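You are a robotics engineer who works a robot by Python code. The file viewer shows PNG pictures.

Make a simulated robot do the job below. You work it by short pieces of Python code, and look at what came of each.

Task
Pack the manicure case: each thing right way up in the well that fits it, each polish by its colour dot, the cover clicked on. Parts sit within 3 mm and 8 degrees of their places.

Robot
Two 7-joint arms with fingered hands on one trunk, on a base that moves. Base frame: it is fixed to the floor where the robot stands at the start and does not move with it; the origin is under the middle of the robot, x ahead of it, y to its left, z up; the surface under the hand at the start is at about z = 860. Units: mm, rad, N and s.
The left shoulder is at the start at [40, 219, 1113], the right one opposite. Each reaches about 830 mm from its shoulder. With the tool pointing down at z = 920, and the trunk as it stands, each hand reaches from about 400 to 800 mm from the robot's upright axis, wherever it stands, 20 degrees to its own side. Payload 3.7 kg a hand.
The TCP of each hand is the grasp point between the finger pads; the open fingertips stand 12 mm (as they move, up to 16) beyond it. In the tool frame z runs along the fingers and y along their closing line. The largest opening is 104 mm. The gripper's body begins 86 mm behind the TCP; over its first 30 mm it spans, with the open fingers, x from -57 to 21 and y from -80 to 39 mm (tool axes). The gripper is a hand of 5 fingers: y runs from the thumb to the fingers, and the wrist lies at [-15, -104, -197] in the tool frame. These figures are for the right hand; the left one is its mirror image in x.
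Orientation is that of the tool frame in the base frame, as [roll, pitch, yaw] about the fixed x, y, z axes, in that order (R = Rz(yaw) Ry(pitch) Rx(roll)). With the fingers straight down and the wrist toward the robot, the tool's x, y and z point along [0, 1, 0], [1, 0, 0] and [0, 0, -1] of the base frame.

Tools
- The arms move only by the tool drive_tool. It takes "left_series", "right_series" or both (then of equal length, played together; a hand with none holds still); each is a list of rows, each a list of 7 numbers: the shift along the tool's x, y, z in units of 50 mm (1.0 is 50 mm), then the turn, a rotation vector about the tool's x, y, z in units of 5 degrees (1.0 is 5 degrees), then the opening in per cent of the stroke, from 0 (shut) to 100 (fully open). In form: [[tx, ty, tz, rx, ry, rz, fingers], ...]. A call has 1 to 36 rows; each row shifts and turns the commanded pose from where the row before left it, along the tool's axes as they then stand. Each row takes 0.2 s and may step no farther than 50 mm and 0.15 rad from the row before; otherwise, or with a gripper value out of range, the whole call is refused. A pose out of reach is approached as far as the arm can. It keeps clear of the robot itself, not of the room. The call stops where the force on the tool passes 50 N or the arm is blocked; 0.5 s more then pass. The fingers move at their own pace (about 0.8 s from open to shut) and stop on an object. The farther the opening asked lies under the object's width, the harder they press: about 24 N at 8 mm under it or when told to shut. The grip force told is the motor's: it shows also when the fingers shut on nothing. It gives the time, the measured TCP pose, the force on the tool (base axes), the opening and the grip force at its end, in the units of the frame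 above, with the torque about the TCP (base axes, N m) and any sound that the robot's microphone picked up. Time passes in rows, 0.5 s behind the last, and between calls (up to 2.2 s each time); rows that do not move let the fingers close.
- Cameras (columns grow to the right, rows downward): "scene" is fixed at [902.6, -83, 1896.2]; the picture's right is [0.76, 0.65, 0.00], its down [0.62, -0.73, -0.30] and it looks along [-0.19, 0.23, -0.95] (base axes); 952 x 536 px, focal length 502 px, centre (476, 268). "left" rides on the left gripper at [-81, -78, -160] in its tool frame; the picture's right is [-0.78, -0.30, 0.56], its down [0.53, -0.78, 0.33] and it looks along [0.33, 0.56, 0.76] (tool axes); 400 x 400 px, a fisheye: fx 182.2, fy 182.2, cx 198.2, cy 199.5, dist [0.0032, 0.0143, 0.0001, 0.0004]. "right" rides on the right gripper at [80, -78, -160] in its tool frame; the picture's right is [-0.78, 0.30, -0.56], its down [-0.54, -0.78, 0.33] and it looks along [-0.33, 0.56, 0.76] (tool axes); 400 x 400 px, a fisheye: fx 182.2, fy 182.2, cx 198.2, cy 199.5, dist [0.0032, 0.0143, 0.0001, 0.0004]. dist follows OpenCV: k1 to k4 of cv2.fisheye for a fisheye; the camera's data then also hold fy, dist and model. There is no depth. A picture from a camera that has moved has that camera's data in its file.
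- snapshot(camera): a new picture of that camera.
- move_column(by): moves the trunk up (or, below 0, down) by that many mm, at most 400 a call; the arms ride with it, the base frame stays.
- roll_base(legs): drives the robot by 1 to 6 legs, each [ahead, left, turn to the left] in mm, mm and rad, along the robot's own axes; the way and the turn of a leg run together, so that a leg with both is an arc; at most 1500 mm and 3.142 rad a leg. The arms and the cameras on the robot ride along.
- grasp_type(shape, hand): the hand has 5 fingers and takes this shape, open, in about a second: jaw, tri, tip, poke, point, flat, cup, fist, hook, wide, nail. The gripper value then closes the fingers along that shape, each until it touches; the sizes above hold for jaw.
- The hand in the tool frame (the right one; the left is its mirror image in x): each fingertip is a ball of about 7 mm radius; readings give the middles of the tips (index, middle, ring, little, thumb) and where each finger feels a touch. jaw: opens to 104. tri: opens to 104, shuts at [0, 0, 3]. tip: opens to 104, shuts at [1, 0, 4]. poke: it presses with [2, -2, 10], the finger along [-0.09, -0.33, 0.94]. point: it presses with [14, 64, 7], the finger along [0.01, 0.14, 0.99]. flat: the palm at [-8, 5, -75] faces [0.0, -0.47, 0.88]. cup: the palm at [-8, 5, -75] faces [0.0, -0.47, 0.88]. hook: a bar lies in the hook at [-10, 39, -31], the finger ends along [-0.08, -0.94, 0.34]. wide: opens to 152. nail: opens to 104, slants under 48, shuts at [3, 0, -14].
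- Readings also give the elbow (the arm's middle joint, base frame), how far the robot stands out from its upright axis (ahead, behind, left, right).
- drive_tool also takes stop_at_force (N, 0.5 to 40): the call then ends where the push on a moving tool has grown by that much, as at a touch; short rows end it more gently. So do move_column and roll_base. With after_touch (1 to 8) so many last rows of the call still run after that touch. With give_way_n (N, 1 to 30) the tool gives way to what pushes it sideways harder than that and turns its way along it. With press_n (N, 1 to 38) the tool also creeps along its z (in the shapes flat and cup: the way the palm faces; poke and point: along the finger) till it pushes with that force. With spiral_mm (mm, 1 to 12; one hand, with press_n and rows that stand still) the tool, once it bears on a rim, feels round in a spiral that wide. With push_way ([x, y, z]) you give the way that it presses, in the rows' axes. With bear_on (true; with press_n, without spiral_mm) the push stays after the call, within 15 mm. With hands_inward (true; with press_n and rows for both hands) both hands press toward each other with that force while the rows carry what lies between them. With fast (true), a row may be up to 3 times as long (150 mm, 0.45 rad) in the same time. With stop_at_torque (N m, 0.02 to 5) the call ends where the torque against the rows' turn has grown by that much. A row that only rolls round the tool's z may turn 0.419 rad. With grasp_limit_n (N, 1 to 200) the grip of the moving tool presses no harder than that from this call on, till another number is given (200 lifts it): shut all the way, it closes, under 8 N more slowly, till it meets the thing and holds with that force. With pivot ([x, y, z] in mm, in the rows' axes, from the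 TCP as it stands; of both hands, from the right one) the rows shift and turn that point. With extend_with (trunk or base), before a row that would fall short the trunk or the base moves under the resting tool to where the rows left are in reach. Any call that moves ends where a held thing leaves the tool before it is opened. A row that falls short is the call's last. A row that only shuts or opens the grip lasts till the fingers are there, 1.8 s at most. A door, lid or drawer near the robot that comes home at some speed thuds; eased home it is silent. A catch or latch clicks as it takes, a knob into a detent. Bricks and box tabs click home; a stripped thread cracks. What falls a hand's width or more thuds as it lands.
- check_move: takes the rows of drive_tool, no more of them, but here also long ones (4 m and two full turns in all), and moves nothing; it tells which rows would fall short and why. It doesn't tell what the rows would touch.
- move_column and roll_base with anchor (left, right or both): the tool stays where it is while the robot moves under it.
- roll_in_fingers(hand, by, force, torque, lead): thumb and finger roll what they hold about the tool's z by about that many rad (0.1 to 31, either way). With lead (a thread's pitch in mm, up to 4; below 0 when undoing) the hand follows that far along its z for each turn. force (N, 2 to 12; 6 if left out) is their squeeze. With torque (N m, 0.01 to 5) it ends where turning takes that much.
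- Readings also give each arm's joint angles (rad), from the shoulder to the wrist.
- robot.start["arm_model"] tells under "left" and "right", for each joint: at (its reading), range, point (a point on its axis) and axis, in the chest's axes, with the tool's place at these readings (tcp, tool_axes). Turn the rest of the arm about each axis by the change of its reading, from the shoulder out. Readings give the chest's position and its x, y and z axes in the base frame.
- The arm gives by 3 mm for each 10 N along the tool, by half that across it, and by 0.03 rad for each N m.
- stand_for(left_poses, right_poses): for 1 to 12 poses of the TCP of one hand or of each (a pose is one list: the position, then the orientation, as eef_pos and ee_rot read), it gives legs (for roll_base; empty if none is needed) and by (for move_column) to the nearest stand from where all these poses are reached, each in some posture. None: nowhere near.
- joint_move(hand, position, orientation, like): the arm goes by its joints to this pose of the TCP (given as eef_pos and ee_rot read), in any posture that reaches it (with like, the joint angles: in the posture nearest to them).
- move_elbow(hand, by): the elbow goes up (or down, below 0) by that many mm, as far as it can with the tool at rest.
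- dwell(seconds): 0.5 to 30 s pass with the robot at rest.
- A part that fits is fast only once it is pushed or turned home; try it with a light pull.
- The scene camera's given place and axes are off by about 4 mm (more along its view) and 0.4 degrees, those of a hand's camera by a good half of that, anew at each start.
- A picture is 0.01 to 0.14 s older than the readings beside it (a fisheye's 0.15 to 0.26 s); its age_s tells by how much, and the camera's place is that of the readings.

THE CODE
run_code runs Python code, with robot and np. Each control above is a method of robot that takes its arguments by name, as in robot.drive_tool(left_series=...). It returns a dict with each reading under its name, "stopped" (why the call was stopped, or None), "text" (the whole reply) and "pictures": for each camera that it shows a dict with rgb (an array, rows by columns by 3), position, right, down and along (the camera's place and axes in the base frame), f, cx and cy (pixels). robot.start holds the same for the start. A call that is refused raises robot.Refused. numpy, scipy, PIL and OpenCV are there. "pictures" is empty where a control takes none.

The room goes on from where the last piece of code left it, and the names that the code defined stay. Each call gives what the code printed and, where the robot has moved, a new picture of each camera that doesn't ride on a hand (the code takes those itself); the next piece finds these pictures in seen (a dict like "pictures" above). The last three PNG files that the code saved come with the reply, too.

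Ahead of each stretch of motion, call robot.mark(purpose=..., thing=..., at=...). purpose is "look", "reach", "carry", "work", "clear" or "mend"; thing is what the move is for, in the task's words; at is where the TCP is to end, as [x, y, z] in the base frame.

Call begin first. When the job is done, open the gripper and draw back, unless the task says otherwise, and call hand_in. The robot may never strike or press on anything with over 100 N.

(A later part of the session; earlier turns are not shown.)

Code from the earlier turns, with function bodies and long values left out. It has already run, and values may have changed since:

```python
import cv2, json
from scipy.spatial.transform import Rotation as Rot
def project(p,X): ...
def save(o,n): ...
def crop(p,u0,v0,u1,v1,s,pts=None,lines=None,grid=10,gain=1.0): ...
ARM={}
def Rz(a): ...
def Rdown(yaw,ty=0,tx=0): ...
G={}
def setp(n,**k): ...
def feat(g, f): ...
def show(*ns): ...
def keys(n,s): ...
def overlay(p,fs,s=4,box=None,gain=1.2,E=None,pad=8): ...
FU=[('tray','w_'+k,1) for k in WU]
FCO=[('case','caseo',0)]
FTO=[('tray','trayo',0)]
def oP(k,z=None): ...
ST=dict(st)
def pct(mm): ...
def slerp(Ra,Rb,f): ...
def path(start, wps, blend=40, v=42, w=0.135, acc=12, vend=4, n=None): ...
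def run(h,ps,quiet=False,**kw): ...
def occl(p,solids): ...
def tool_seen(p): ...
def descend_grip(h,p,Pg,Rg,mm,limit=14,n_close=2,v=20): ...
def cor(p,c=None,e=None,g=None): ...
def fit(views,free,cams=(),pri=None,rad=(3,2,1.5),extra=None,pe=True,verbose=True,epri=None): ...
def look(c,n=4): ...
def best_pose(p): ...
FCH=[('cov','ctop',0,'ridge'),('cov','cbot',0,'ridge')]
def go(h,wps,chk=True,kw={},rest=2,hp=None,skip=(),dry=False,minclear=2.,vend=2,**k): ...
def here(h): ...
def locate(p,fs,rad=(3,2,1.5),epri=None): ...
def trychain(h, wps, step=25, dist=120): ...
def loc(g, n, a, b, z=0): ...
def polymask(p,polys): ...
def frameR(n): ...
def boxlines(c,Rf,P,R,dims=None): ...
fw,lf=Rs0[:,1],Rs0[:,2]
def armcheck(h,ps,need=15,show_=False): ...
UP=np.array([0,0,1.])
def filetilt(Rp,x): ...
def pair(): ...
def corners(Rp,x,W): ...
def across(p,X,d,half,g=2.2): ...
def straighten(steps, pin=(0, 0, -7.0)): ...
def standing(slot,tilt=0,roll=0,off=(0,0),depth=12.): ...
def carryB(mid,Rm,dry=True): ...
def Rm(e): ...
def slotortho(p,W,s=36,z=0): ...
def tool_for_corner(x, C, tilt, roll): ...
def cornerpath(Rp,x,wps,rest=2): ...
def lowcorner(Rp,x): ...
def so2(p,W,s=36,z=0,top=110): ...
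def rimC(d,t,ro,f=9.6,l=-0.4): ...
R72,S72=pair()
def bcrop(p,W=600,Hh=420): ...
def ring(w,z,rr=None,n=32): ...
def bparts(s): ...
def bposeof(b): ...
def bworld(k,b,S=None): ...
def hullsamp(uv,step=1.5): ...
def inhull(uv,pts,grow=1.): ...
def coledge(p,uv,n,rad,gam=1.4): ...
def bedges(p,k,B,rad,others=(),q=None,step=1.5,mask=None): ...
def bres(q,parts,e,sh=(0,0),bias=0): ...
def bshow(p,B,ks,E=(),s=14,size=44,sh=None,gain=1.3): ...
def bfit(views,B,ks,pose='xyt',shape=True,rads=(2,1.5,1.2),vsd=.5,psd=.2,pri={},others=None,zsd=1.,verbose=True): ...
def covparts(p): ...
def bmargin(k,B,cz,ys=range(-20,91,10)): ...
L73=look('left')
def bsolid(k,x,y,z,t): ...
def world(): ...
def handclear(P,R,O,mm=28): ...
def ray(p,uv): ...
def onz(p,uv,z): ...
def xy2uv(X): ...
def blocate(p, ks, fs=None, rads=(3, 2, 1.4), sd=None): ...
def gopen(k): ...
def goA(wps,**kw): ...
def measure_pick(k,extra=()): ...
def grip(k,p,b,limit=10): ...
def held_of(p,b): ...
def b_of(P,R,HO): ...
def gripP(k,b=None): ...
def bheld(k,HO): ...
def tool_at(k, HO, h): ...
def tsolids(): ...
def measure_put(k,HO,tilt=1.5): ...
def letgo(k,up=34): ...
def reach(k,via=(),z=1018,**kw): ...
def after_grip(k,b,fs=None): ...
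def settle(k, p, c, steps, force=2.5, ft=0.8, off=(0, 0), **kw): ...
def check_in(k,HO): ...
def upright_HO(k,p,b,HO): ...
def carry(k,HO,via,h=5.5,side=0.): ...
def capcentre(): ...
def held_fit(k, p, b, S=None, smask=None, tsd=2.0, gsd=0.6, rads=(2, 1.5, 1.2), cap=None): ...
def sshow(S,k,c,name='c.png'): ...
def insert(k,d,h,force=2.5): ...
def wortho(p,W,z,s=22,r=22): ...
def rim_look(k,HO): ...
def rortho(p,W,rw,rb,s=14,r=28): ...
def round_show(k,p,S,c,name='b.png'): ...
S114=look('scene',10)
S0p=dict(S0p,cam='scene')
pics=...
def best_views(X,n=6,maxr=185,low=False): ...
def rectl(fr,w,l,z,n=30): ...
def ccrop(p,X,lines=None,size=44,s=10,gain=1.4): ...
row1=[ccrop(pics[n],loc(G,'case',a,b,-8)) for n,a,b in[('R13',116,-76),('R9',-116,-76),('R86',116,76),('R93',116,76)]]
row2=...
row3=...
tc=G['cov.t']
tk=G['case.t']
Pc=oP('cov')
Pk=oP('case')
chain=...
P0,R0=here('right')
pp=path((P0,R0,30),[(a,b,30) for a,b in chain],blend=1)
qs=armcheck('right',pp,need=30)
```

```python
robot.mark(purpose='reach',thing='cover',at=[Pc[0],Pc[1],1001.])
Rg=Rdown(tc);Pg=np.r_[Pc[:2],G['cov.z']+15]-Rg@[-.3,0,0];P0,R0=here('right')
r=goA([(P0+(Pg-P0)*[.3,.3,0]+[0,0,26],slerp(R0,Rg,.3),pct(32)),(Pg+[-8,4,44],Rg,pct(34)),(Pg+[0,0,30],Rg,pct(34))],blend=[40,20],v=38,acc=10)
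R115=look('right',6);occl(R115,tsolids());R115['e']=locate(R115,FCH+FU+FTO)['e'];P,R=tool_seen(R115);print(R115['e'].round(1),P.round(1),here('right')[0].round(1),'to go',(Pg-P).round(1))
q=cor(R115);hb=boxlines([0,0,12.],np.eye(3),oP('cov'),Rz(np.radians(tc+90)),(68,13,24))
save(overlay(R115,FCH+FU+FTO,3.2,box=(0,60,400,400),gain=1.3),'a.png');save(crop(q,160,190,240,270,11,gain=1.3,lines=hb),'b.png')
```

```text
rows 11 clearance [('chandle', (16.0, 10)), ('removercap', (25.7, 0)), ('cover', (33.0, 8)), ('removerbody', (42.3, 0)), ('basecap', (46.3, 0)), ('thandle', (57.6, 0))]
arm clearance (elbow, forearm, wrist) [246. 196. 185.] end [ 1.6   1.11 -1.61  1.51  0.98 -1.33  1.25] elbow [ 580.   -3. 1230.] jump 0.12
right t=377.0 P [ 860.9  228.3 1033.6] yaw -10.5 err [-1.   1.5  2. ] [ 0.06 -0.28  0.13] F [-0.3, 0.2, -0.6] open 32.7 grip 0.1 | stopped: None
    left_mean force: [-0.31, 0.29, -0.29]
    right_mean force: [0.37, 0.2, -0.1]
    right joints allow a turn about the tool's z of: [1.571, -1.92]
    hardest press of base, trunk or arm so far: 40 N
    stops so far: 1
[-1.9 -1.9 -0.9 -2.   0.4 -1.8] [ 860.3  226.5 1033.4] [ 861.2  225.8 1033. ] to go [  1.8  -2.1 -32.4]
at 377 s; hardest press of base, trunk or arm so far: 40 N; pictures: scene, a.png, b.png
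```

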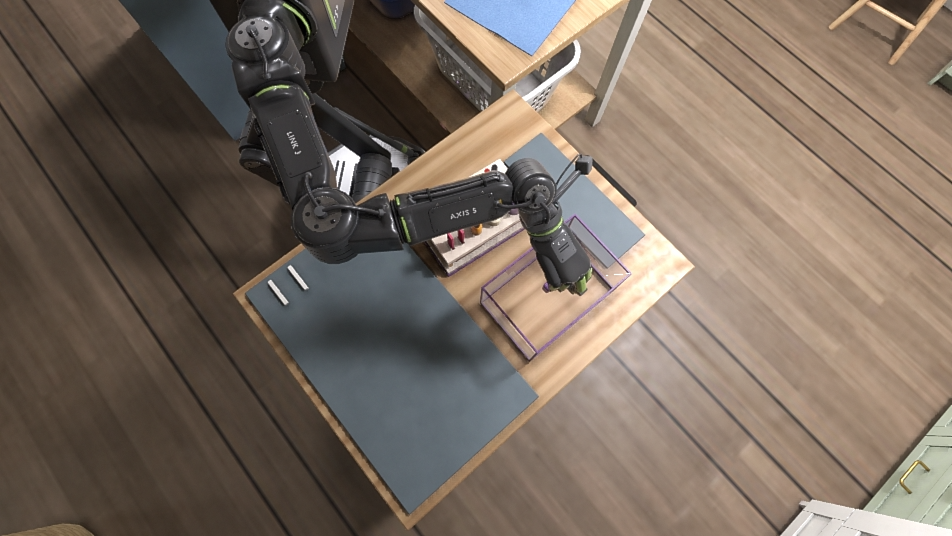

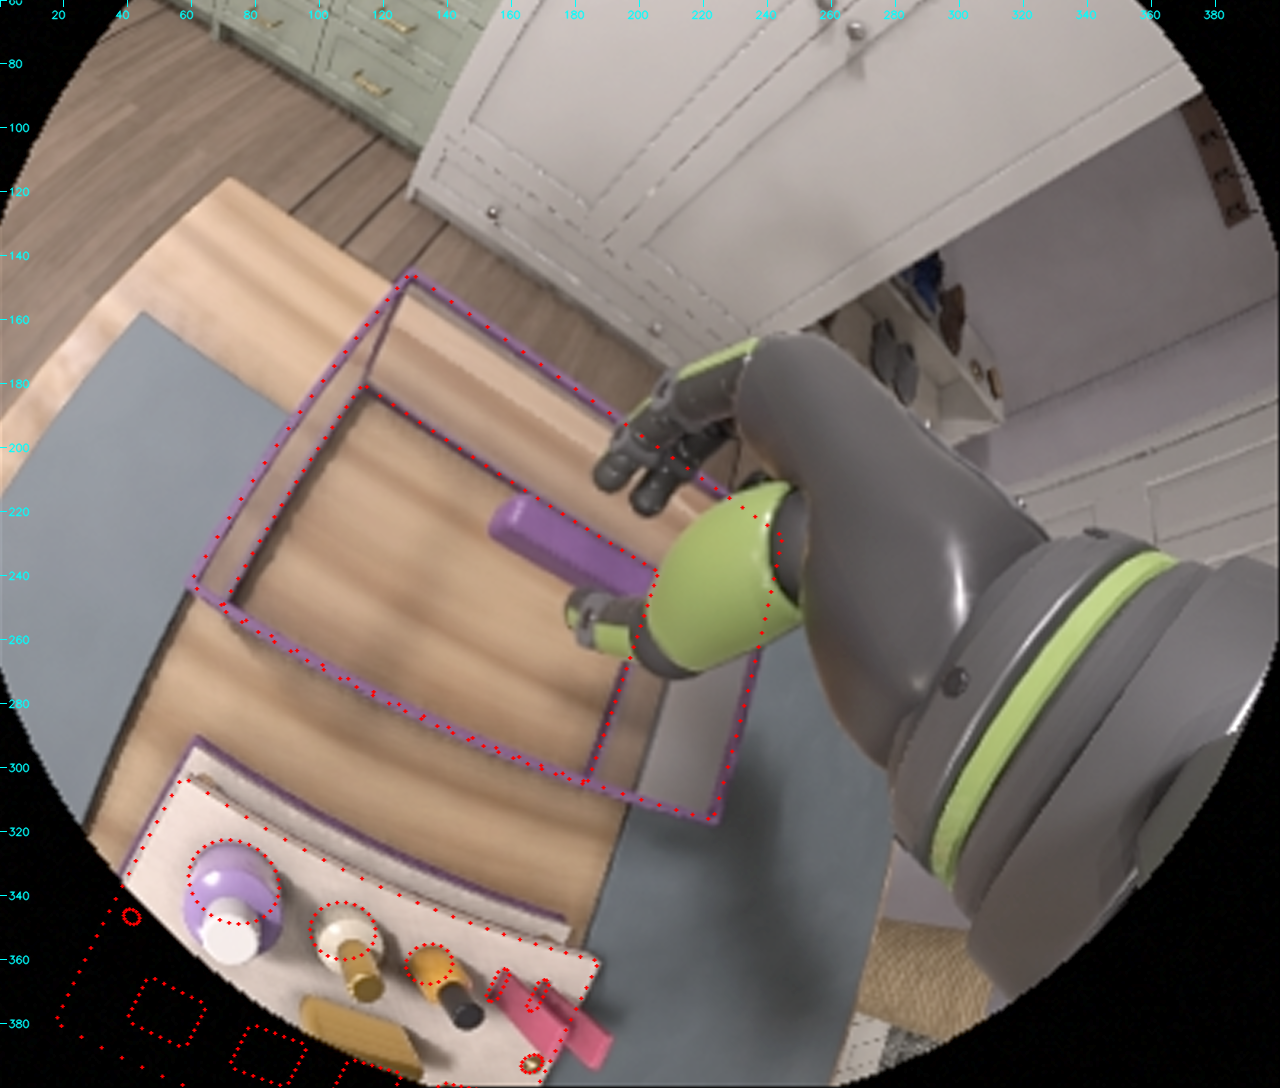

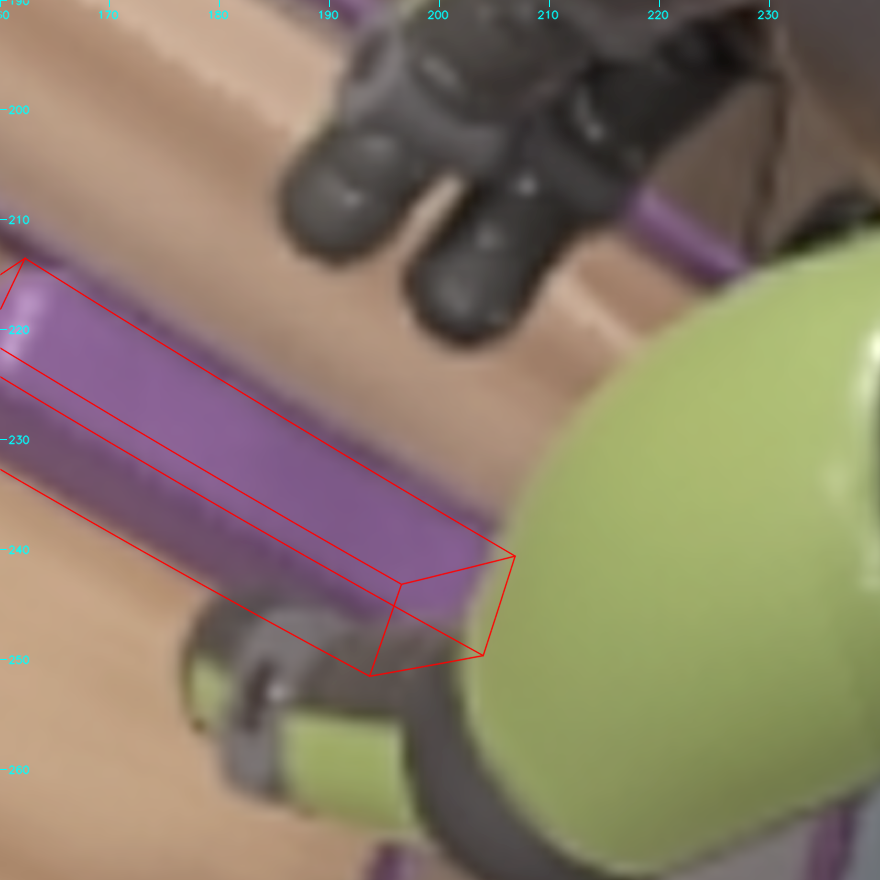

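```python
Ps,Rs=tool_seen(R115);Pb=best_pose(R115)[0];Pq=Pg.copy();Pq[:2]+=Pb[:2]-Ps[:2]
r=descend_grip('right',R115,Pq,Rg,0,limit=24,n_close=2)
R116=look('right',8);S116=look('scene',10)
save(np.hstack([overlay(R116,FCH,3,box=(20,90,320,390),gain=1.3),overlay(S116,FCH,5,box=(470,195,650,375),gain=1.3)]),'a.png')
```

```text
right t=380.0 P [863.4 224.8 999.9] yaw -10.8 err [ 0.7 -1.4 -1.4] [-0.09  0.13 -0.05] F [1.1, 1.6, -0.2] open 10.4 grip 24.0 | stopped: None
    left_mean force: [0.0, 0.07, 0.01]
    right_mean force: [0.05, 0.29, 0.12]
    right_touch: [[8.4, 6.5, 3.9], [-6.9, 7.7, 3.0], -, -, [0.1, -9.5, 2.1]]
    right joints allow a turn about the tool's z of: [1.571, -1.92]
    hardest press of base, trunk or arm so far: 40 N
    stops so far: 1
   tips [[7.7, 12.1, 4.5], [-7.2, 11.8, 2.7], [-25.2, -6.9, -60.7], [-35.0, -7.8, -67.2], [0.0, -13.8, 1.5]]
at 380 s; hardest press of base, trunk or arm so far: 40 N; pictures: scene, a.png
```

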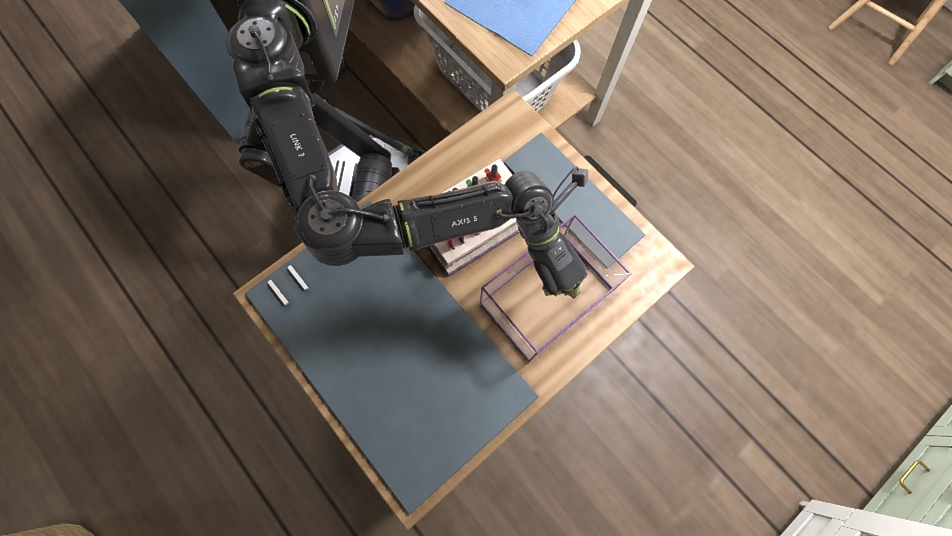

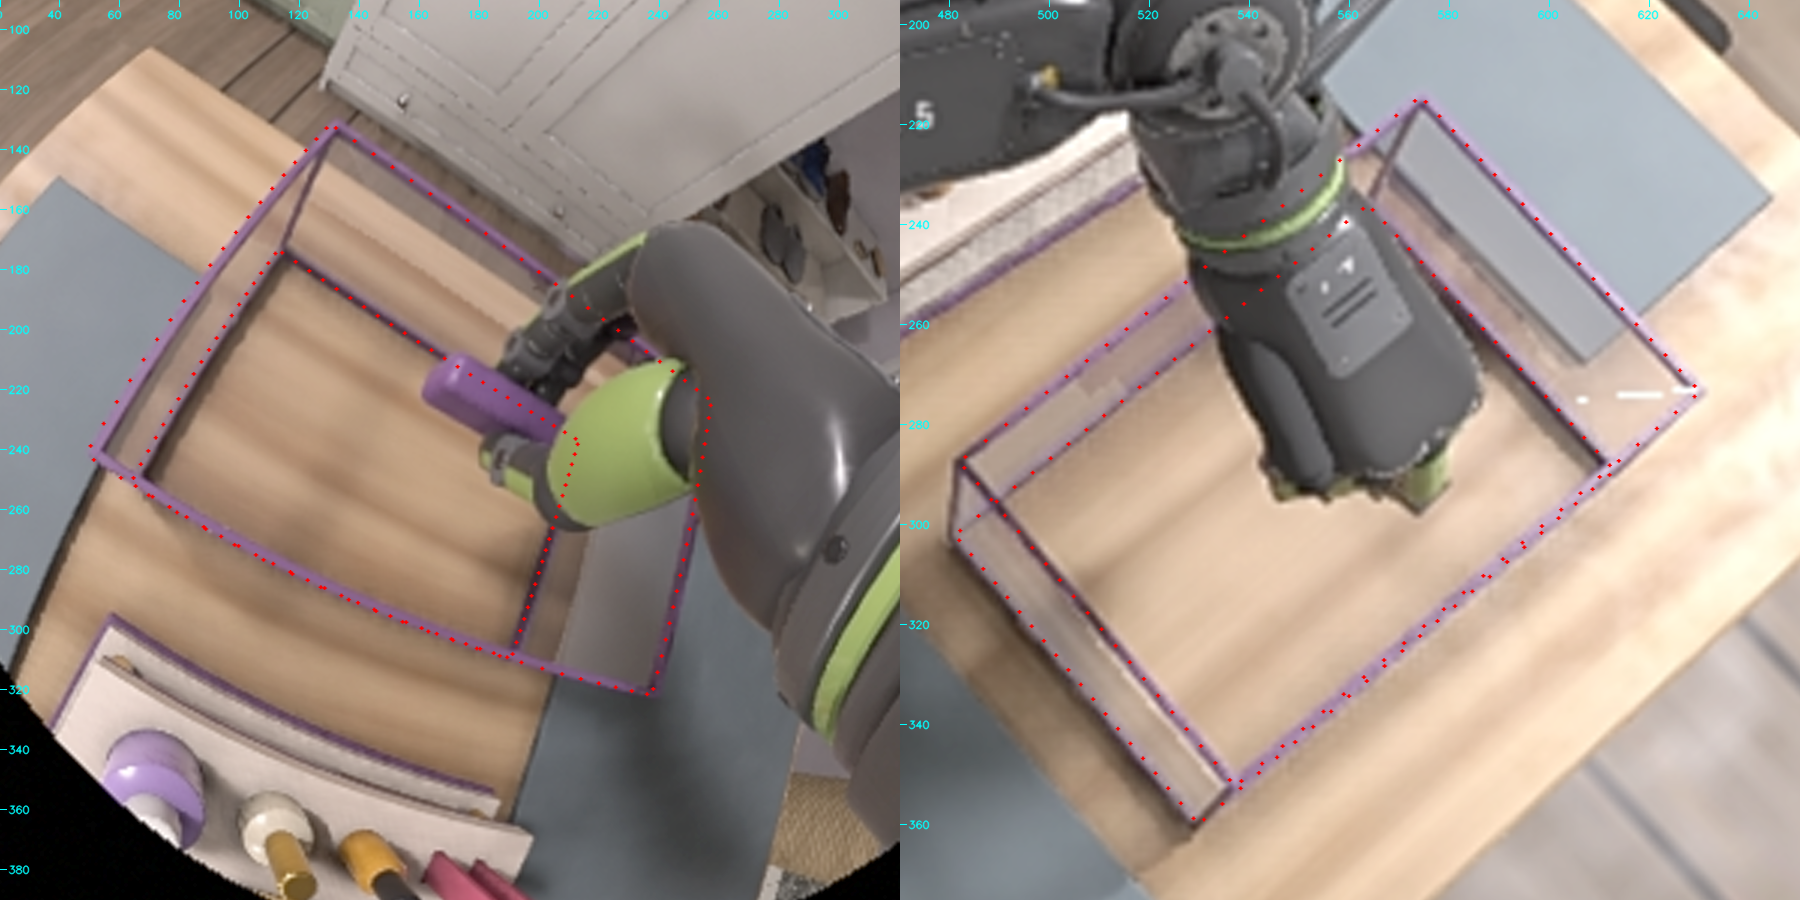

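```python
FCT=[FCH[0]];CK=keys('cov','xyzt')+['cov.sa','cov.sb'];setp('cov',sa=0,sb=0)
def armmask(S,poly): S['mask']=polymask(S,[poly]);return S
armmask(S116,[(470,195),(560,195),(562,235),(590,268),(585,300),(543,300),(524,250),(514,222),(470,240)])
fit([(S116,FCH)],keys('cov','xyt'));show('cov')
cov_scene={k_:G[k_] for k_ in CK}
occl(R116,tsolids());R116['e']=locate(R116,FCH+FU+FTO)['e'];P,R=tool_seen(R116);print(R116['e'].round(1),P.round(2),here('right')[0].round(1))
def cov_inhand(p): P,R=tool_seen(p);return R.T@(oP('cov')-P),R.T@frameR('cov')
def cov_report(p):
    X,Rc_=cov_inhand(p);RDn=Rdown(0).T;print('in hand: top',X.round(2),'bottom',(X+Rc_@[0,0,-125]).round(2),'turn (tool axes, deg)',np.degrees(Rot.from_matrix(Rc_@RDn.T).as_rotvec()).round(2))
cov_report(R116)
for fs in(FCT,FCH):
    E=fit([(R116,fs)],CK,pe=False,rad=(2,1.5,1.2));print([len(d['idx']) for d in E[0]]);show('cov');cov_report(R116)
    q=cor(R116)
    for d in E[0]:
        X=feat(G,d['f'])[0][d['idx']];z=np.sum((project(q,X)-d['uv'])*d['n'],1);print(d['f'][1],dict(zip(d['idx'].tolist(),z.round(1).tolist())))
save(overlay(R116,FCH,4.5,box=(30,110,280,340),gain=1.3),'a.png')
```

```text
fit [('scene', 127, 0.66)]
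cov x=861.8(0.2) y=223.9(0.2) z=986.0(0.3) t=-10.6(0.1) sa=0.0(0.0) sb=0.0(0.0)
[-0.2 -1.  -2.3 -1.6  0.1 -2.1] [ 862.53  224.08 1000.57] [863.7 222.3 999.3]
in hand: top [-0.25 -0.7  14.53] bottom [ -0.17  -1.05 139.53] turn (tool axes, deg) [ 0.16  0.04 -0.13]
fit [('right', 67, 0.21)]
[67]
cov x=861.7(0.2) y=223.6(0.3) z=985.8(0.4) t=-10.7(0.1) sa=0.3(0.8) sb=-0.1(1.0)
in hand: top [-0.59 -0.75 14.78] bottom [-8.0000e-02 -1.1700e+00  1.3978e+02] turn (tool axes, deg) [ 0.19  0.23 -0.04]
ctop {12: -0.1, 13: -0.0, 14: -0.0, 15: -0.1, 16: 0.0, 17: 0.0, 18: -0.1, 19: 0.0, 20: -0.0, 21: -0.0, 22: -0.1, 23: 0.3, 24: 0.4, 25: 0.3, 26: 0.0, 27: 0.2, 28: -0.1, 29: -0.1, 30: -0.1, 31: -0.1, 32: -0.2, 33: -0.1, 34: -0.0, 35: -0.1, 36: -0.1, 37: -0.1, 38: -0.1, 39: -0.1, 40: -0.0, 41: 0.2, 42: 0.0, 43: 0.4, 44: 0.7, 45: -0.2, 46: -0.2, 47: -0.1, 48: -0.2, 49: -0.2, 50: 0.0, 51: 0.2, 52: 0.2, 53: 0.0, 54: 0.0, 55: 0.0, 56: -0.0, 57: -0.0, 58: -0.1, 59: -0.0, 60: -0.1, 61: -0.0, 62: -0.1, 63: -0.0, 64: -0.1, 65: 0.0, 66: 0.3, 67: 0.1, 68: -0.3, 69: -0.1, 70: 0.1, 71: 0.1, 72: -0.0, 73: -0.2, 74: -0.1, 75: -0.0, 76: 0.2, 77: 0.1, 78: 0.3}
fit [('right', 136, 0.21)]
[67, 69]
cov x=861.8(0.2) y=223.7(0.2) z=985.6(0.3) t=-10.6(0.1) sa=0.2(0.2) sb=0.3(0.2)
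in hand: top [-0.5  -0.71 14.93] bottom [-1.2000e-01 -7.1000e-01  1.3993e+02] turn (tool axes, deg) [ 0.    0.17 -0.08]
ctop {12: -0.0, 13: 0.0, 14: 0.0, 15: -0.0, 16: 0.0, 17: 0.0, 18: -0.1, 19: 0.0, 20: -0.0, 21: -0.0, 22: -0.1, 23: 0.3, 24: 0.3, 25: 0.2, 26: -0.0, 27: 0.1, 28: -0.1, 29: -0.1, 30: -0.1, 31: -0.1, 32: -0.2, 33: -0.1, 34: -0.0, 35: -0.0, 36: -0.0, 37: -0.0, 38: -0.0, 39: -0.1, 40: 0.0, 41: 0.3, 42: 0.1, 43: 0.5, 44: 0.5, 45: -0.2, 46: -0.2, 47: -0.2, 48: -0.2, 49: -0.2, 50: -0.0, 51: 0.1, 52: 0.1, 53: -0.0, 54: -0.0, 55: -0.0, 56: -0.1, 57: -0.1, 58: -0.1, 59: -0.1, 60: -0.1, 61: -0.0, 62: -0.0, 63: -0.0, 64: -0.0, 65: 0.0, 66: 0.3, 67: 0.1, 68: -0.4, 69: -0.2, 70: -0.0, 71: 0.0, 72: -0.1, 73: -0.3, 74: -0.2, 75: -0.1, 76: 0.1, 77: 0.1, 78: 0.2}
cbot {2: 0.2, 9: 0.0, 10: -0.1, 11: 1.1, 12: 0.1, 13: 0.2, 14: 0.2, 15: 0.1, 16: 0.0, 17: 0.0, 18: 0.1, 19: 0.1, 20: 0.2, 21: 0.0, 22: 0.3, 23: 0.9, 24: 0.4, 25: -0.1, 26: -0.1, 27: -0.1, 28: 0.1, 29: 0.0, 30: -0.1, 31: -0.1, 32: -0.1, 33: 0.0, 34: -0.3, 35: -0.1, 36: -0.2, 37: -0.3, 38: -0.1, 39: -0.2, 40: -0.2, 41: -0.1, 42: -0.0, 43: 1.0, 44: 0.7, 45: 0.1, 46: 0.1, 47: 0.1, 48: 0.1, 49: 0.0, 50: 0.1, 51: 0.1, 52: 0.1, 53: 0.1, 54: 0.1, 55: 0.1, 56: 0.1, 57: 0.1, 58: 0.1, 59: 0.1, 60: 0.1, 61: 0.1, 62: 0.1, 63: 0.1, 64: 0.1, 65: 0.1, 66: 0.2, 67: 0.8, 68: -0.0, 69: -0.1, 70: -0.1, 71: -0.1, 72: -0.0, 73: 0.0, 74: 0.1, 75: 0.0, 76: -0.1}
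at 380 s; hardest press of base, trunk or arm so far: 40 N; pictures: a.png
```

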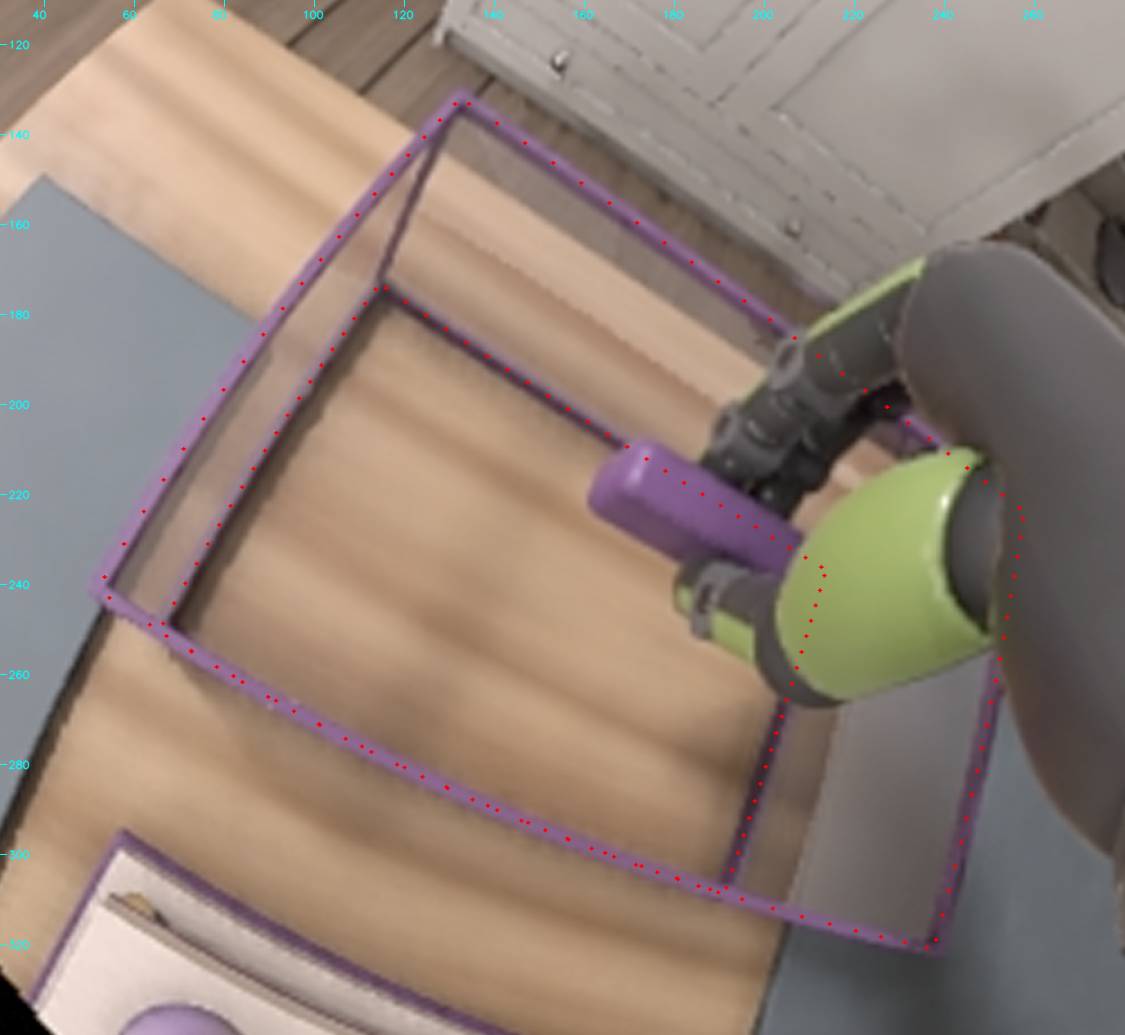

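```python
G.update(cov_scene);HC=cov_inhand(R116);HC=(np.array([-.4,-.7,14.7]),HC[1])
ringp=np.vstack([(rectl('cov',w,l,z,24)-oP('cov'))@frameR('cov') for w,l in((233,154),(239,160)) for z in(-125,-100,-60)]);hpC=HC[0]+ringp@HC[1].T
def tool_cov(HC,zb,off=(0,0)):
    R=Rz(np.radians(G['case.t']))@HC[1].T;return np.r_[oP('case')[:2]+off,zb+125]-R@HC[0],R
Ph,Rh=tool_cov(HC,935);P0,R0=here('right');robot.mark(purpose='carry',thing='cover',at=tool_cov(HC,868)[0].tolist())
wps=[(np.r_[P0[:2],1150],R0,0),(np.r_[Ph[:2],1150],Rh,0),(Ph,Rh,0)]
ps=go('right',wps,dry=True,hp=hpC,skip=('cover','chandle'),blend=[45,22],v=30,acc=6);armcheck('right',ps,need=30)
r=run('right',ps)
R117=look('right',8);S117=look('scene',10)
def cov_set(p,HC):
    P,R=tool_seen(p);X=P+R@HC[0];F=R@HC[1];setp('cov',x=X[0],y=X[1],z=X[2],t=np.degrees(np.arctan2(F[1,0],F[0,0])),sa=100*F[2,1],sb=100*F[2,0])
cov_set(R117,HC)
save(np.hstack([overlay(R117,FCH+FU+FTO,3,box=(20,90,320,390),gain=1.3),overlay(S117,FCH+FU+FTO+FCO,5,box=(385,110,565,290),gain=1.3)]),'a.png')
```

```text
rows 21 clearance [('held-tray', (11.5, 20)), ('held-post7', (13.0, 18)), ('held-post6', (14.7, 18)), ('held-removerbody', (17.9, 20)), ('held-basebody', (20.9, 20)), ('held-fileAP', (24.0, 10))]
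arm clearance (elbow, forearm, wrist) [241. 176. 165.] end [ 2.08  1.11 -1.97  2.34  1.2  -1.77  2.03] elbow [ 566.  -14. 1298.] jump 0.16
right t=384.4 P [ 631.5  260.8 1075.7] yaw -16.4 err [-0.2  0.5  0.4] [0.   0.07 0.07] F [-0.1, -0.6, -4.0] open 8.9 grip 23.8 | stopped: None
    left_mean force: [0.03, 0.67, -0.62]
    right_mean force: [0.45, -0.1, -4.34]
    right_touch: [[8.8, 5.7, 3.7], [-10.0, 8.4, 4.4], -, -, [-0.8, -8.5, 3.3]]
    right joints allow a turn about the tool's z of: [1.222, -4.712]
    hardest press of base, trunk or arm so far: 40 N
    stops so far: 1
at 384 s; hardest press of base, trunk or arm so far: 40 N; pictures: scene, a.png
```

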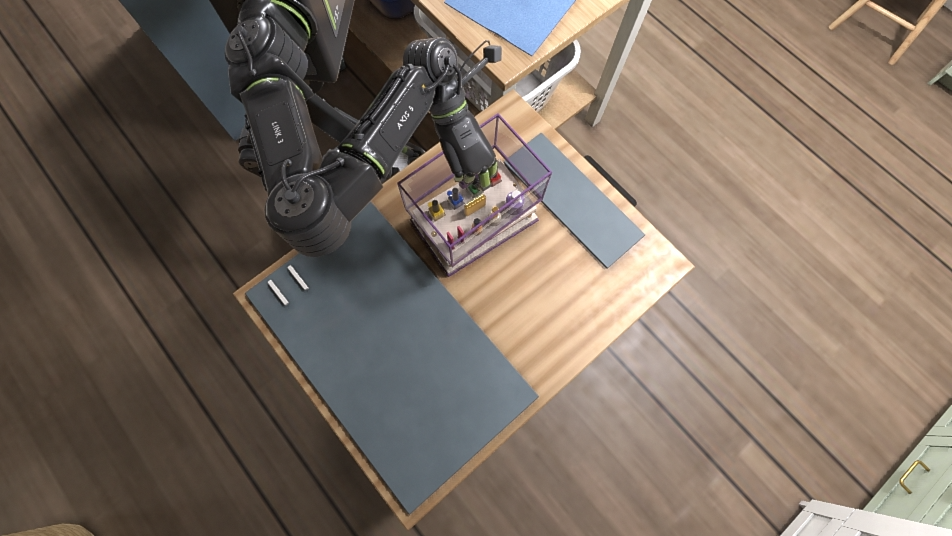

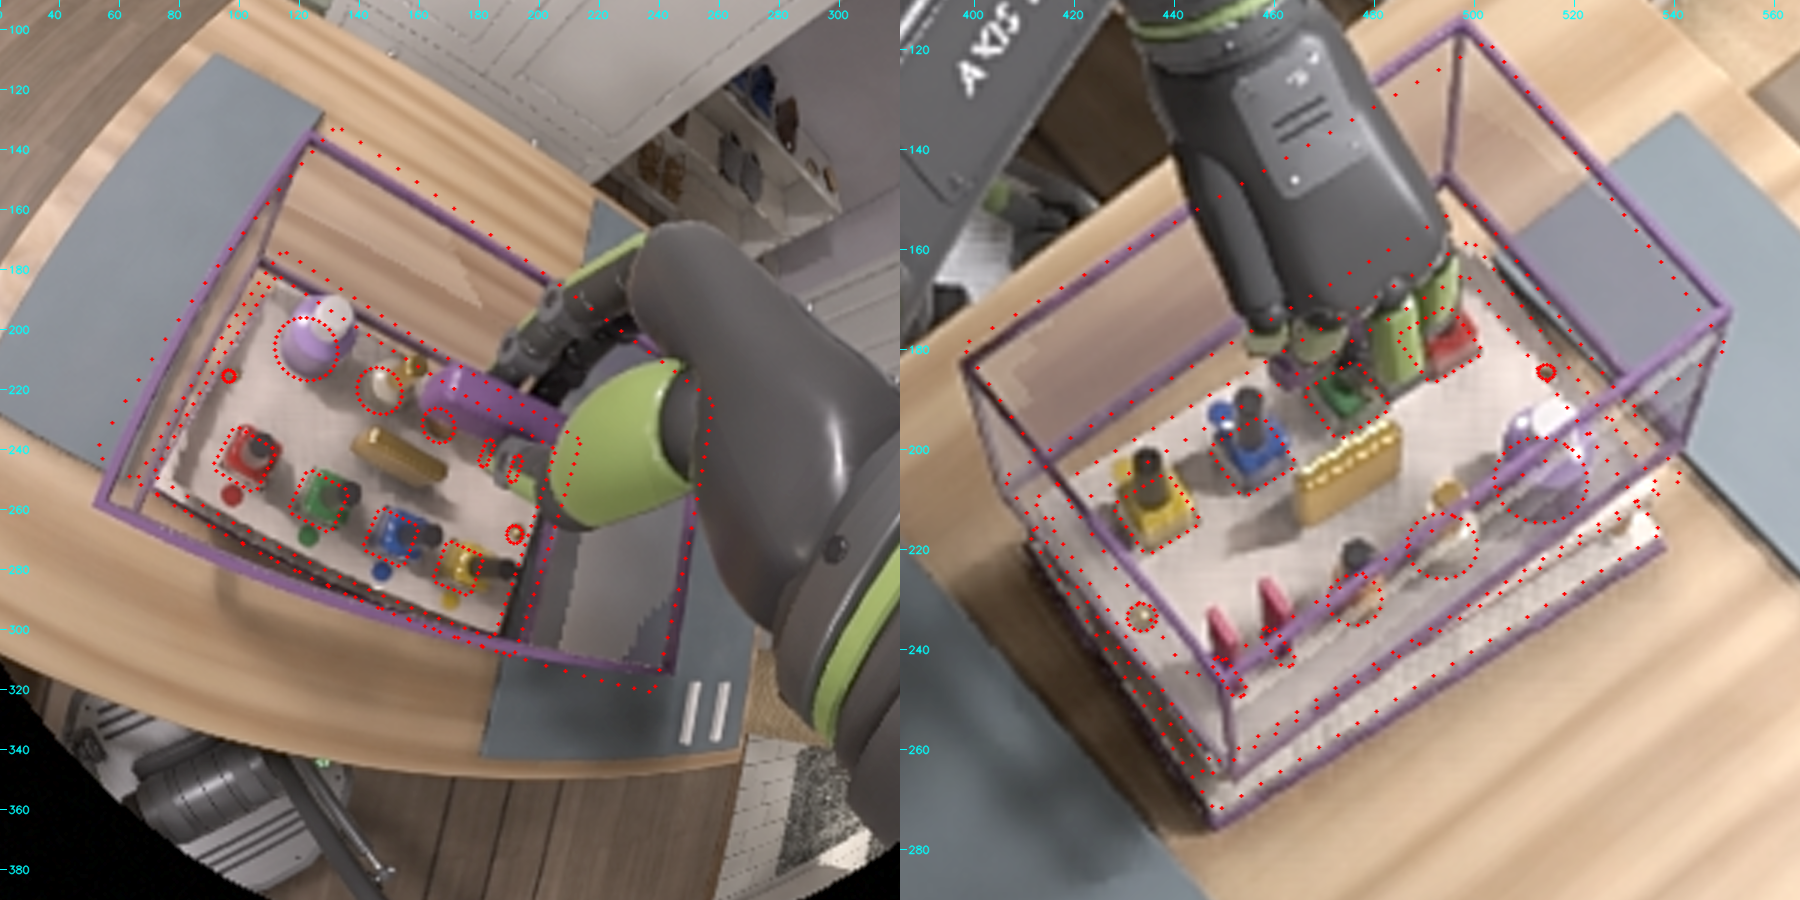

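```python
def covsolids():
    # the cover's rings and handle hide what lies under them
    hb=loc(G,'cov',[34,34,-34,-34]*2,[7,-7,-7,7]*2,np.array([0]*4+[25]*4));return [hb]
def ringmask(p,wid=3):
    q=cor(p);m=np.zeros(p['rgb'].shape[:2],np.uint8)
    for w,l,z in((236,157,-1.5),(235.5,156,-114),(235.5,156,-119),(235.5,156,-124)): cv2.polylines(m,[project(q,rectl('cov',w,l,z)).round().astype(np.int32)],True,1,wid)
    return m
def cov_measure(p,S=None,spoly=None,rads=(2.5,1.5,1.2),fs=None,loc_=True):
    if loc_:
        X0=cov_inhand(p);occl(p,tsolids()+covsolids());p['mask2']=p['mask2']|ringmask(p,5);p['e']=locate(p,FU+FTO)['e'];cov_set(p,X0)
    m=np.zeros((400,400),np.uint8);q=cor(p);cv2.fillConvexPoly(m,cv2.convexHull(project(q,covsolids()[0]).round().astype(np.int32)),1);p.setdefault('mask0',p['mask'].copy());p['mask']=p['mask0']|cv2.dilate(m,np.ones((5,5),np.uint8));p.pop('mask2',None)
    pb=dict(p);mb=np.zeros((400,400),np.uint8);cv2.polylines(mb,[project(q,rectl('cov',236,157,-1.5)).round().astype(np.int32)],True,1,11)
    for X in tsolids(): cv2.fillConvexPoly(mb,cv2.convexHull(project(q,X).round().astype(np.int32)),1)
    pb['mask']=p['mask']|mb;V=[(p,FCT)]+([(pb,[FCH[1]])] if fs!='top' else [])
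    if S is not None: S['mask']=polymask(S,[spoly]);V.append((S,FCH))
    E=fit(V,CK,pe=False,rad=rads);show('cov');cov_report(p)
    B_=oP('cov')+frameR('cov')@[0,0,-125];d=(B_-oP('case'))@np.c_[UP,fw,lf]
    print('cover bottom over insert (up,fwd,left)',d.round(2),'turn to go %.2f'%(G['case.t']-G['cov.t']),'tilt deg (left up, far up) %.2f %.2f'%(G['cov.sa']*.573,G['cov.sb']*.573),'e',p['e'].round(1),'tool',tool_seen(p)[0].round(1),'read',here('right')[0].round(1));return E
G['cov.t']=-10.8;R117['e']=np.zeros(6)
fit([(R117,FCT)],CK,pe=False,rad=(6,4,2.5));show('cov')
E=cov_measure(R117)
save(np.hstack([overlay(R117,FCH+FU+FTO,3,box=(20,90,320,390),gain=1.3),overlay(S117,FCH+FCO,5,box=(385,110,565,290),gain=1.3)]),'a.png')
print(ST['right_fingertips'])
```

```text
fit [('right', 65, 0.15)]
cov x=630.9(0.2) y=255.2(0.3) z=1058.5(0.4) t=-10.6(0.1) sa=1.3(0.9) sb=-2.0(1.1)
fit [('right', 65, 0.43), ('right', 36, 0.72)]
cov x=629.4(0.2) y=257.3(0.2) z=1059.2(0.3) t=-10.6(0.1) sa=1.8(0.3) sb=-1.9(0.4)
in hand: top [-1.1  -1.14 16.  ] bottom [  0.86  -3.67 140.96] turn (tool axes, deg) [ 1.11  0.96 -5.78]
cover bottom over insert (up,fwd,left) [53.99 -4.23  1.24] turn to go -5.79 tilt deg (left up, far up) 1.04 -1.06 e [-1.3 -1.7  0.2 -1.1  0.2 -2. ] tool [ 630.8  258.  1075.2] read [ 631.8  258.3 1075.1]
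[[8.6, 10.1, 4.9], [-9.1, 11.6, 3.5], [-25.2, -3.8, -65.7], [-36.8, -5.8, -70.4], [-2.0, -14.1, 2.1]]
at 384 s; hardest press of base, trunk or arm so far: 40 N; pictures: a.png
```

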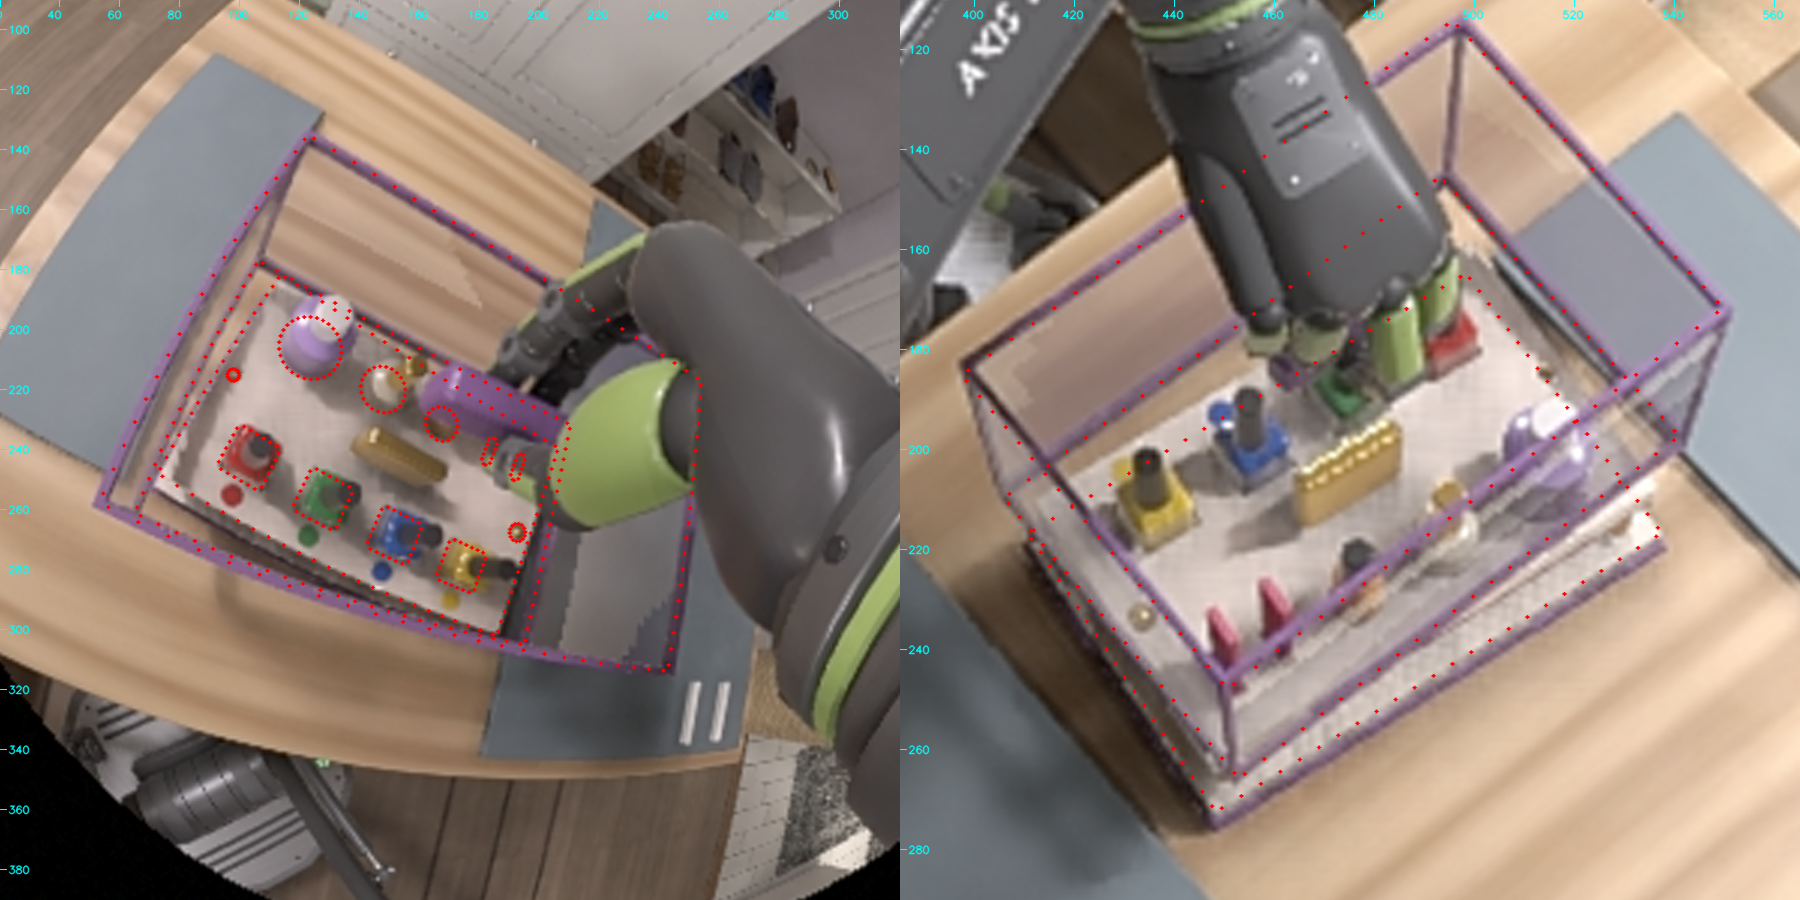

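```python
def resid(p,E):
    for Es,pp in zip(E,p):
        q=cor(pp)
        for d in Es:
            X=feat(G,d['f'])[0][d['idx']];z=np.sum((project(q,X)-d['uv'])*d['n'],1)
            print(pp['cam'],d['f'][1],[(nm,int(((d['idx']>=a)&(d['idx']<b)).sum()),z[(d['idx']>=a)&(d['idx']<b)].round(1).tolist()) for nm,a,b in(('far',0,24),('left',24,44),('near',44,68),('right',68,88))])
E=cov_measure(R117,loc_=False,fs='top');resid([R117],E)
SP117=[(420,100),(480,100),(482,130),(500,160),(500,184),(480,190),(450,186),(440,150)]
S117['mask']=polymask(S117,[SP117]);E=fit([(S117,FCH)],CK,pe=False,rad=(2,1.5,1.2));show('cov');resid([S117],E);cov_report(R117)
E=cov_measure(R117,S117,SP117,loc_=False);resid([R117,R117,S117],E)
save(overlay(R117,FCH,5.5,box=(40,120,270,330),gain=1.3),'a.png')
```

```text
fit [('right', 65, 0.15)]
cov x=629.4(0.2) y=257.3(0.3) z=1059.1(0.4) t=-10.6(0.1) sa=1.5(0.9) sb=-2.2(1.1)
in hand: top [-1.07 -1.15 16.1 ] bottom [  0.41  -4.04 141.06] turn (tool axes, deg) [ 1.29  0.75 -5.71]
cover bottom over insert (up,fwd,left) [53.9 -4.6  0.8] turn to go -5.71 tilt deg (left up, far up) 0.84 -1.25 e [-1.3 -1.7  0.2 -1.1  0.2 -2. ] tool [ 630.8  258.  1075.2] read [ 631.8  258.3 1075.1]
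right ctop [('far', 12, [0.0, -0.0, 0.0, 0.0, 0.0, 0.0, 0.1, 0.0, 0.0, -0.1, -0.2, -0.0]), ('left', 20, [0.2, 0.0, 0.0, 0.0, -0.0, -0.0, 0.0, 0.0, -0.1, 0.0, -0.0, -0.1, -0.1, -0.2, -0.2, -0.2, 0.2, 0.2, -0.0, 0.1]), ('near', 24, [0.7, -0.2, -0.1, -0.3, -0.3, -0.3, -0.3, -0.3, 0.3, 0.3, 0.3, 0.2, 0.1, 0.2, 0.2, 0.0, 0.0, -0.0, -0.0, 0.0, 0.0, -0.1, -0.1, -0.2]), ('right', 9, [-0.1, -0.0, 0.1, 0.0, 0.1, -0.1, -0.1, 0.0, -0.0])]
fit [('scene', 129, 0.35)]
cov x=628.7(0.5) y=260.0(0.6) z=1057.2(1.5) t=-11.6(0.1) sa=1.8(0.3) sb=-2.0(0.3)
scene ctop [('far', 23, [0.6, 0.3, 0.1, 0.1, 0.0, 0.8, 0.2, -0.2, 0.1, 0.1, -0.3, -0.1, -0.2, 0.1, -0.2, -0.9, 0.0, 0.1, 0.1, -0.0, 0.1, 0.1, 0.4]), ('left', 20, [1.2, 0.2, 0.2, 0.2, 0.1, 0.1, 0.0, 0.1, 0.1, 0.1, 0.1, 0.0, -0.0, -0.1, -0.0, -0.0, -0.0, -0.1, -0.1, 0.7]), ('near', 13, [0.3, -0.0, -0.1, -0.0, 0.1, -0.0, 0.0, 0.0, -0.0, 0.2, 0.2, 0.3, 1.1]), ('right', 16, [0.0, -0.2, 0.3, 0.2, -0.2, -0.2, -0.0, 0.3, 0.1, -0.1, -0.0, -0.1, -0.1, -0.1, 0.3, 1.0])]
scene cbot [('far', 24, [0.4, -0.3, -0.4, -0.4, -0.2, -0.1, -0.1, -0.2, -0.3, -0.5, -0.4, -0.2, -0.2, -0.1, -0.2, -0.0, 0.1, 0.6, 0.8, -0.1, -0.1, -0.0, -0.3, 0.7]), ('left', 20, [0.4, 0.0, -0.0, 0.1, 0.1, -0.1, -0.0, 0.0, -0.1, -0.2, -0.3, -0.2, -0.2, -0.1, -0.0, 0.1, -0.8, -0.6, -0.2, 0.4]), ('near', 11, [0.1, -0.6, -0.6, -0.6, -0.5, -0.3, -0.4, -0.5, -0.5, -0.4, 0.1]), ('right', 2, [-1.1, 0.5])]
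in hand: top [ 1.35 -2.57 18.04] bottom [  3.32  -5.17 143.  ] turn (tool axes, deg) [ 1.15  0.95 -4.71]
fit [('right', 54, 0.84), ('right', 33, 0.6), ('scene', 126, 0.56)]
cov x=629.6(0.2) y=258.8(0.2) z=1059.9(0.2) t=-11.0(0.1) sa=1.1(0.2) sb=-2.5(0.2)
in hand: top [ 0.44 -1.4  15.3 ] bottom [  1.47  -4.56 140.25] turn (tool axes, deg) [ 1.43  0.54 -5.34]
cover bottom over insert (up,fwd,left) [54.71 -5.13  1.85] turn to go -5.35 tilt deg (left up, far up) 0.64 -1.40 e [-1.3 -1.7  0.2 -1.1  0.2 -2. ] tool [ 630.8  258.  1075.2] read [ 631.8  258.3 1075.1]
right ctop [('far', 12, [0.3, 0.2, 0.3, 0.3, 0.3, 0.4, 0.4, 0.4, 0.5, 0.4, 0.3, 0.6]), ('left', 8, [1.2, 1.1, 1.0, 0.9, 1.2, 1.1, 0.8, 1.1]), ('near', 24, [1.1, 0.4, 0.5, 0.2, 0.2, 0.2, 0.1, 0.1, 0.6, 0.5, 0.5, 0.4, 0.2, 0.3, 0.1, 0.0, -0.2, -0.2, -0.3, -0.4, -0.5, -0.6, -0.6, 0.1]), ('right', 10, [-0.0, -0.2, -0.1, -0.1, -0.1, -0.2, -0.2, -0.1, -0.1, -0.3])]
right cbot [('far', 10, [-0.8, -0.7, -0.7, -0.8, -0.8, 0.6, -0.2, -0.3, -0.3, -0.1]), ('left', 16, [0.8, 0.9, 0.4, 0.6, 0.3, 0.1, 0.2, 0.0, 0.1, -0.1, -0.1, -0.2, -0.2, -0.4, -0.3, 0.2]), ('near', 0, []), ('right', 7, [-0.1, -0.0, 0.2, 0.1, 0.1, 0.0, 0.2])]
scene ctop [('far', 22, [1.1, 1.0, 0.5, 0.6, 0.5, 0.5, 0.2, 0.4, 0.3, -0.1, 0.1, -0.1, 0.2, -0.2, -0.9, -0.0, 0.0, -0.1, -0.2, -0.2, -0.2, 0.2]), ('left', 20, [1.1, -0.1, -0.1, -0.1, -0.1, -0.1, -0.1, -0.1, -0.0, -0.0, 0.0, 0.0, 0.0, -0.0, 0.0, 0.1, 0.2, 0.1, 0.2, 0.7]), ('near', 12, [0.3, -0.1, -0.1, -0.1, 0.0, -0.0, 0.1, 0.2, 0.1, 0.8, 0.8, 0.9]), ('right', 16, [0.6, 0.3, 0.7, 0.4, 0.1, 0.0, 0.2, 0.5, 0.1, -0.1, -0.0, -0.2, -0.2, -0.3, 0.5, 0.8])]
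scene cbot [('far', 24, [0.9, 0.1, -0.1, -0.1, 0.1, 0.1, 0.1, -0.1, -0.2, -0.5, -0.5, -0.3, -0.3, -0.2, -0.4, -0.3, -0.2, 0.3, 0.5, -0.5, -0.6, -0.5, -0.8, 0.1]), ('left', 20, [-0.2, -0.7, -0.7, -0.6, -0.5, -0.6, -0.6, -0.5, -0.6, -0.7, -0.8, -0.6, -0.6, -0.5, -0.4, 0.2, -0.8, -0.8, -0.5, 0.1]), ('near', 9, [-0.5, -0.6, -0.4, -0.4, -0.1, -0.1, -0.2, -0.2, -0.0]), ('right', 3, [-0.5, -0.7, 0.8])]
at 384 s; hardest press of base, trunk or arm so far: 40 N; pictures: a.png
```

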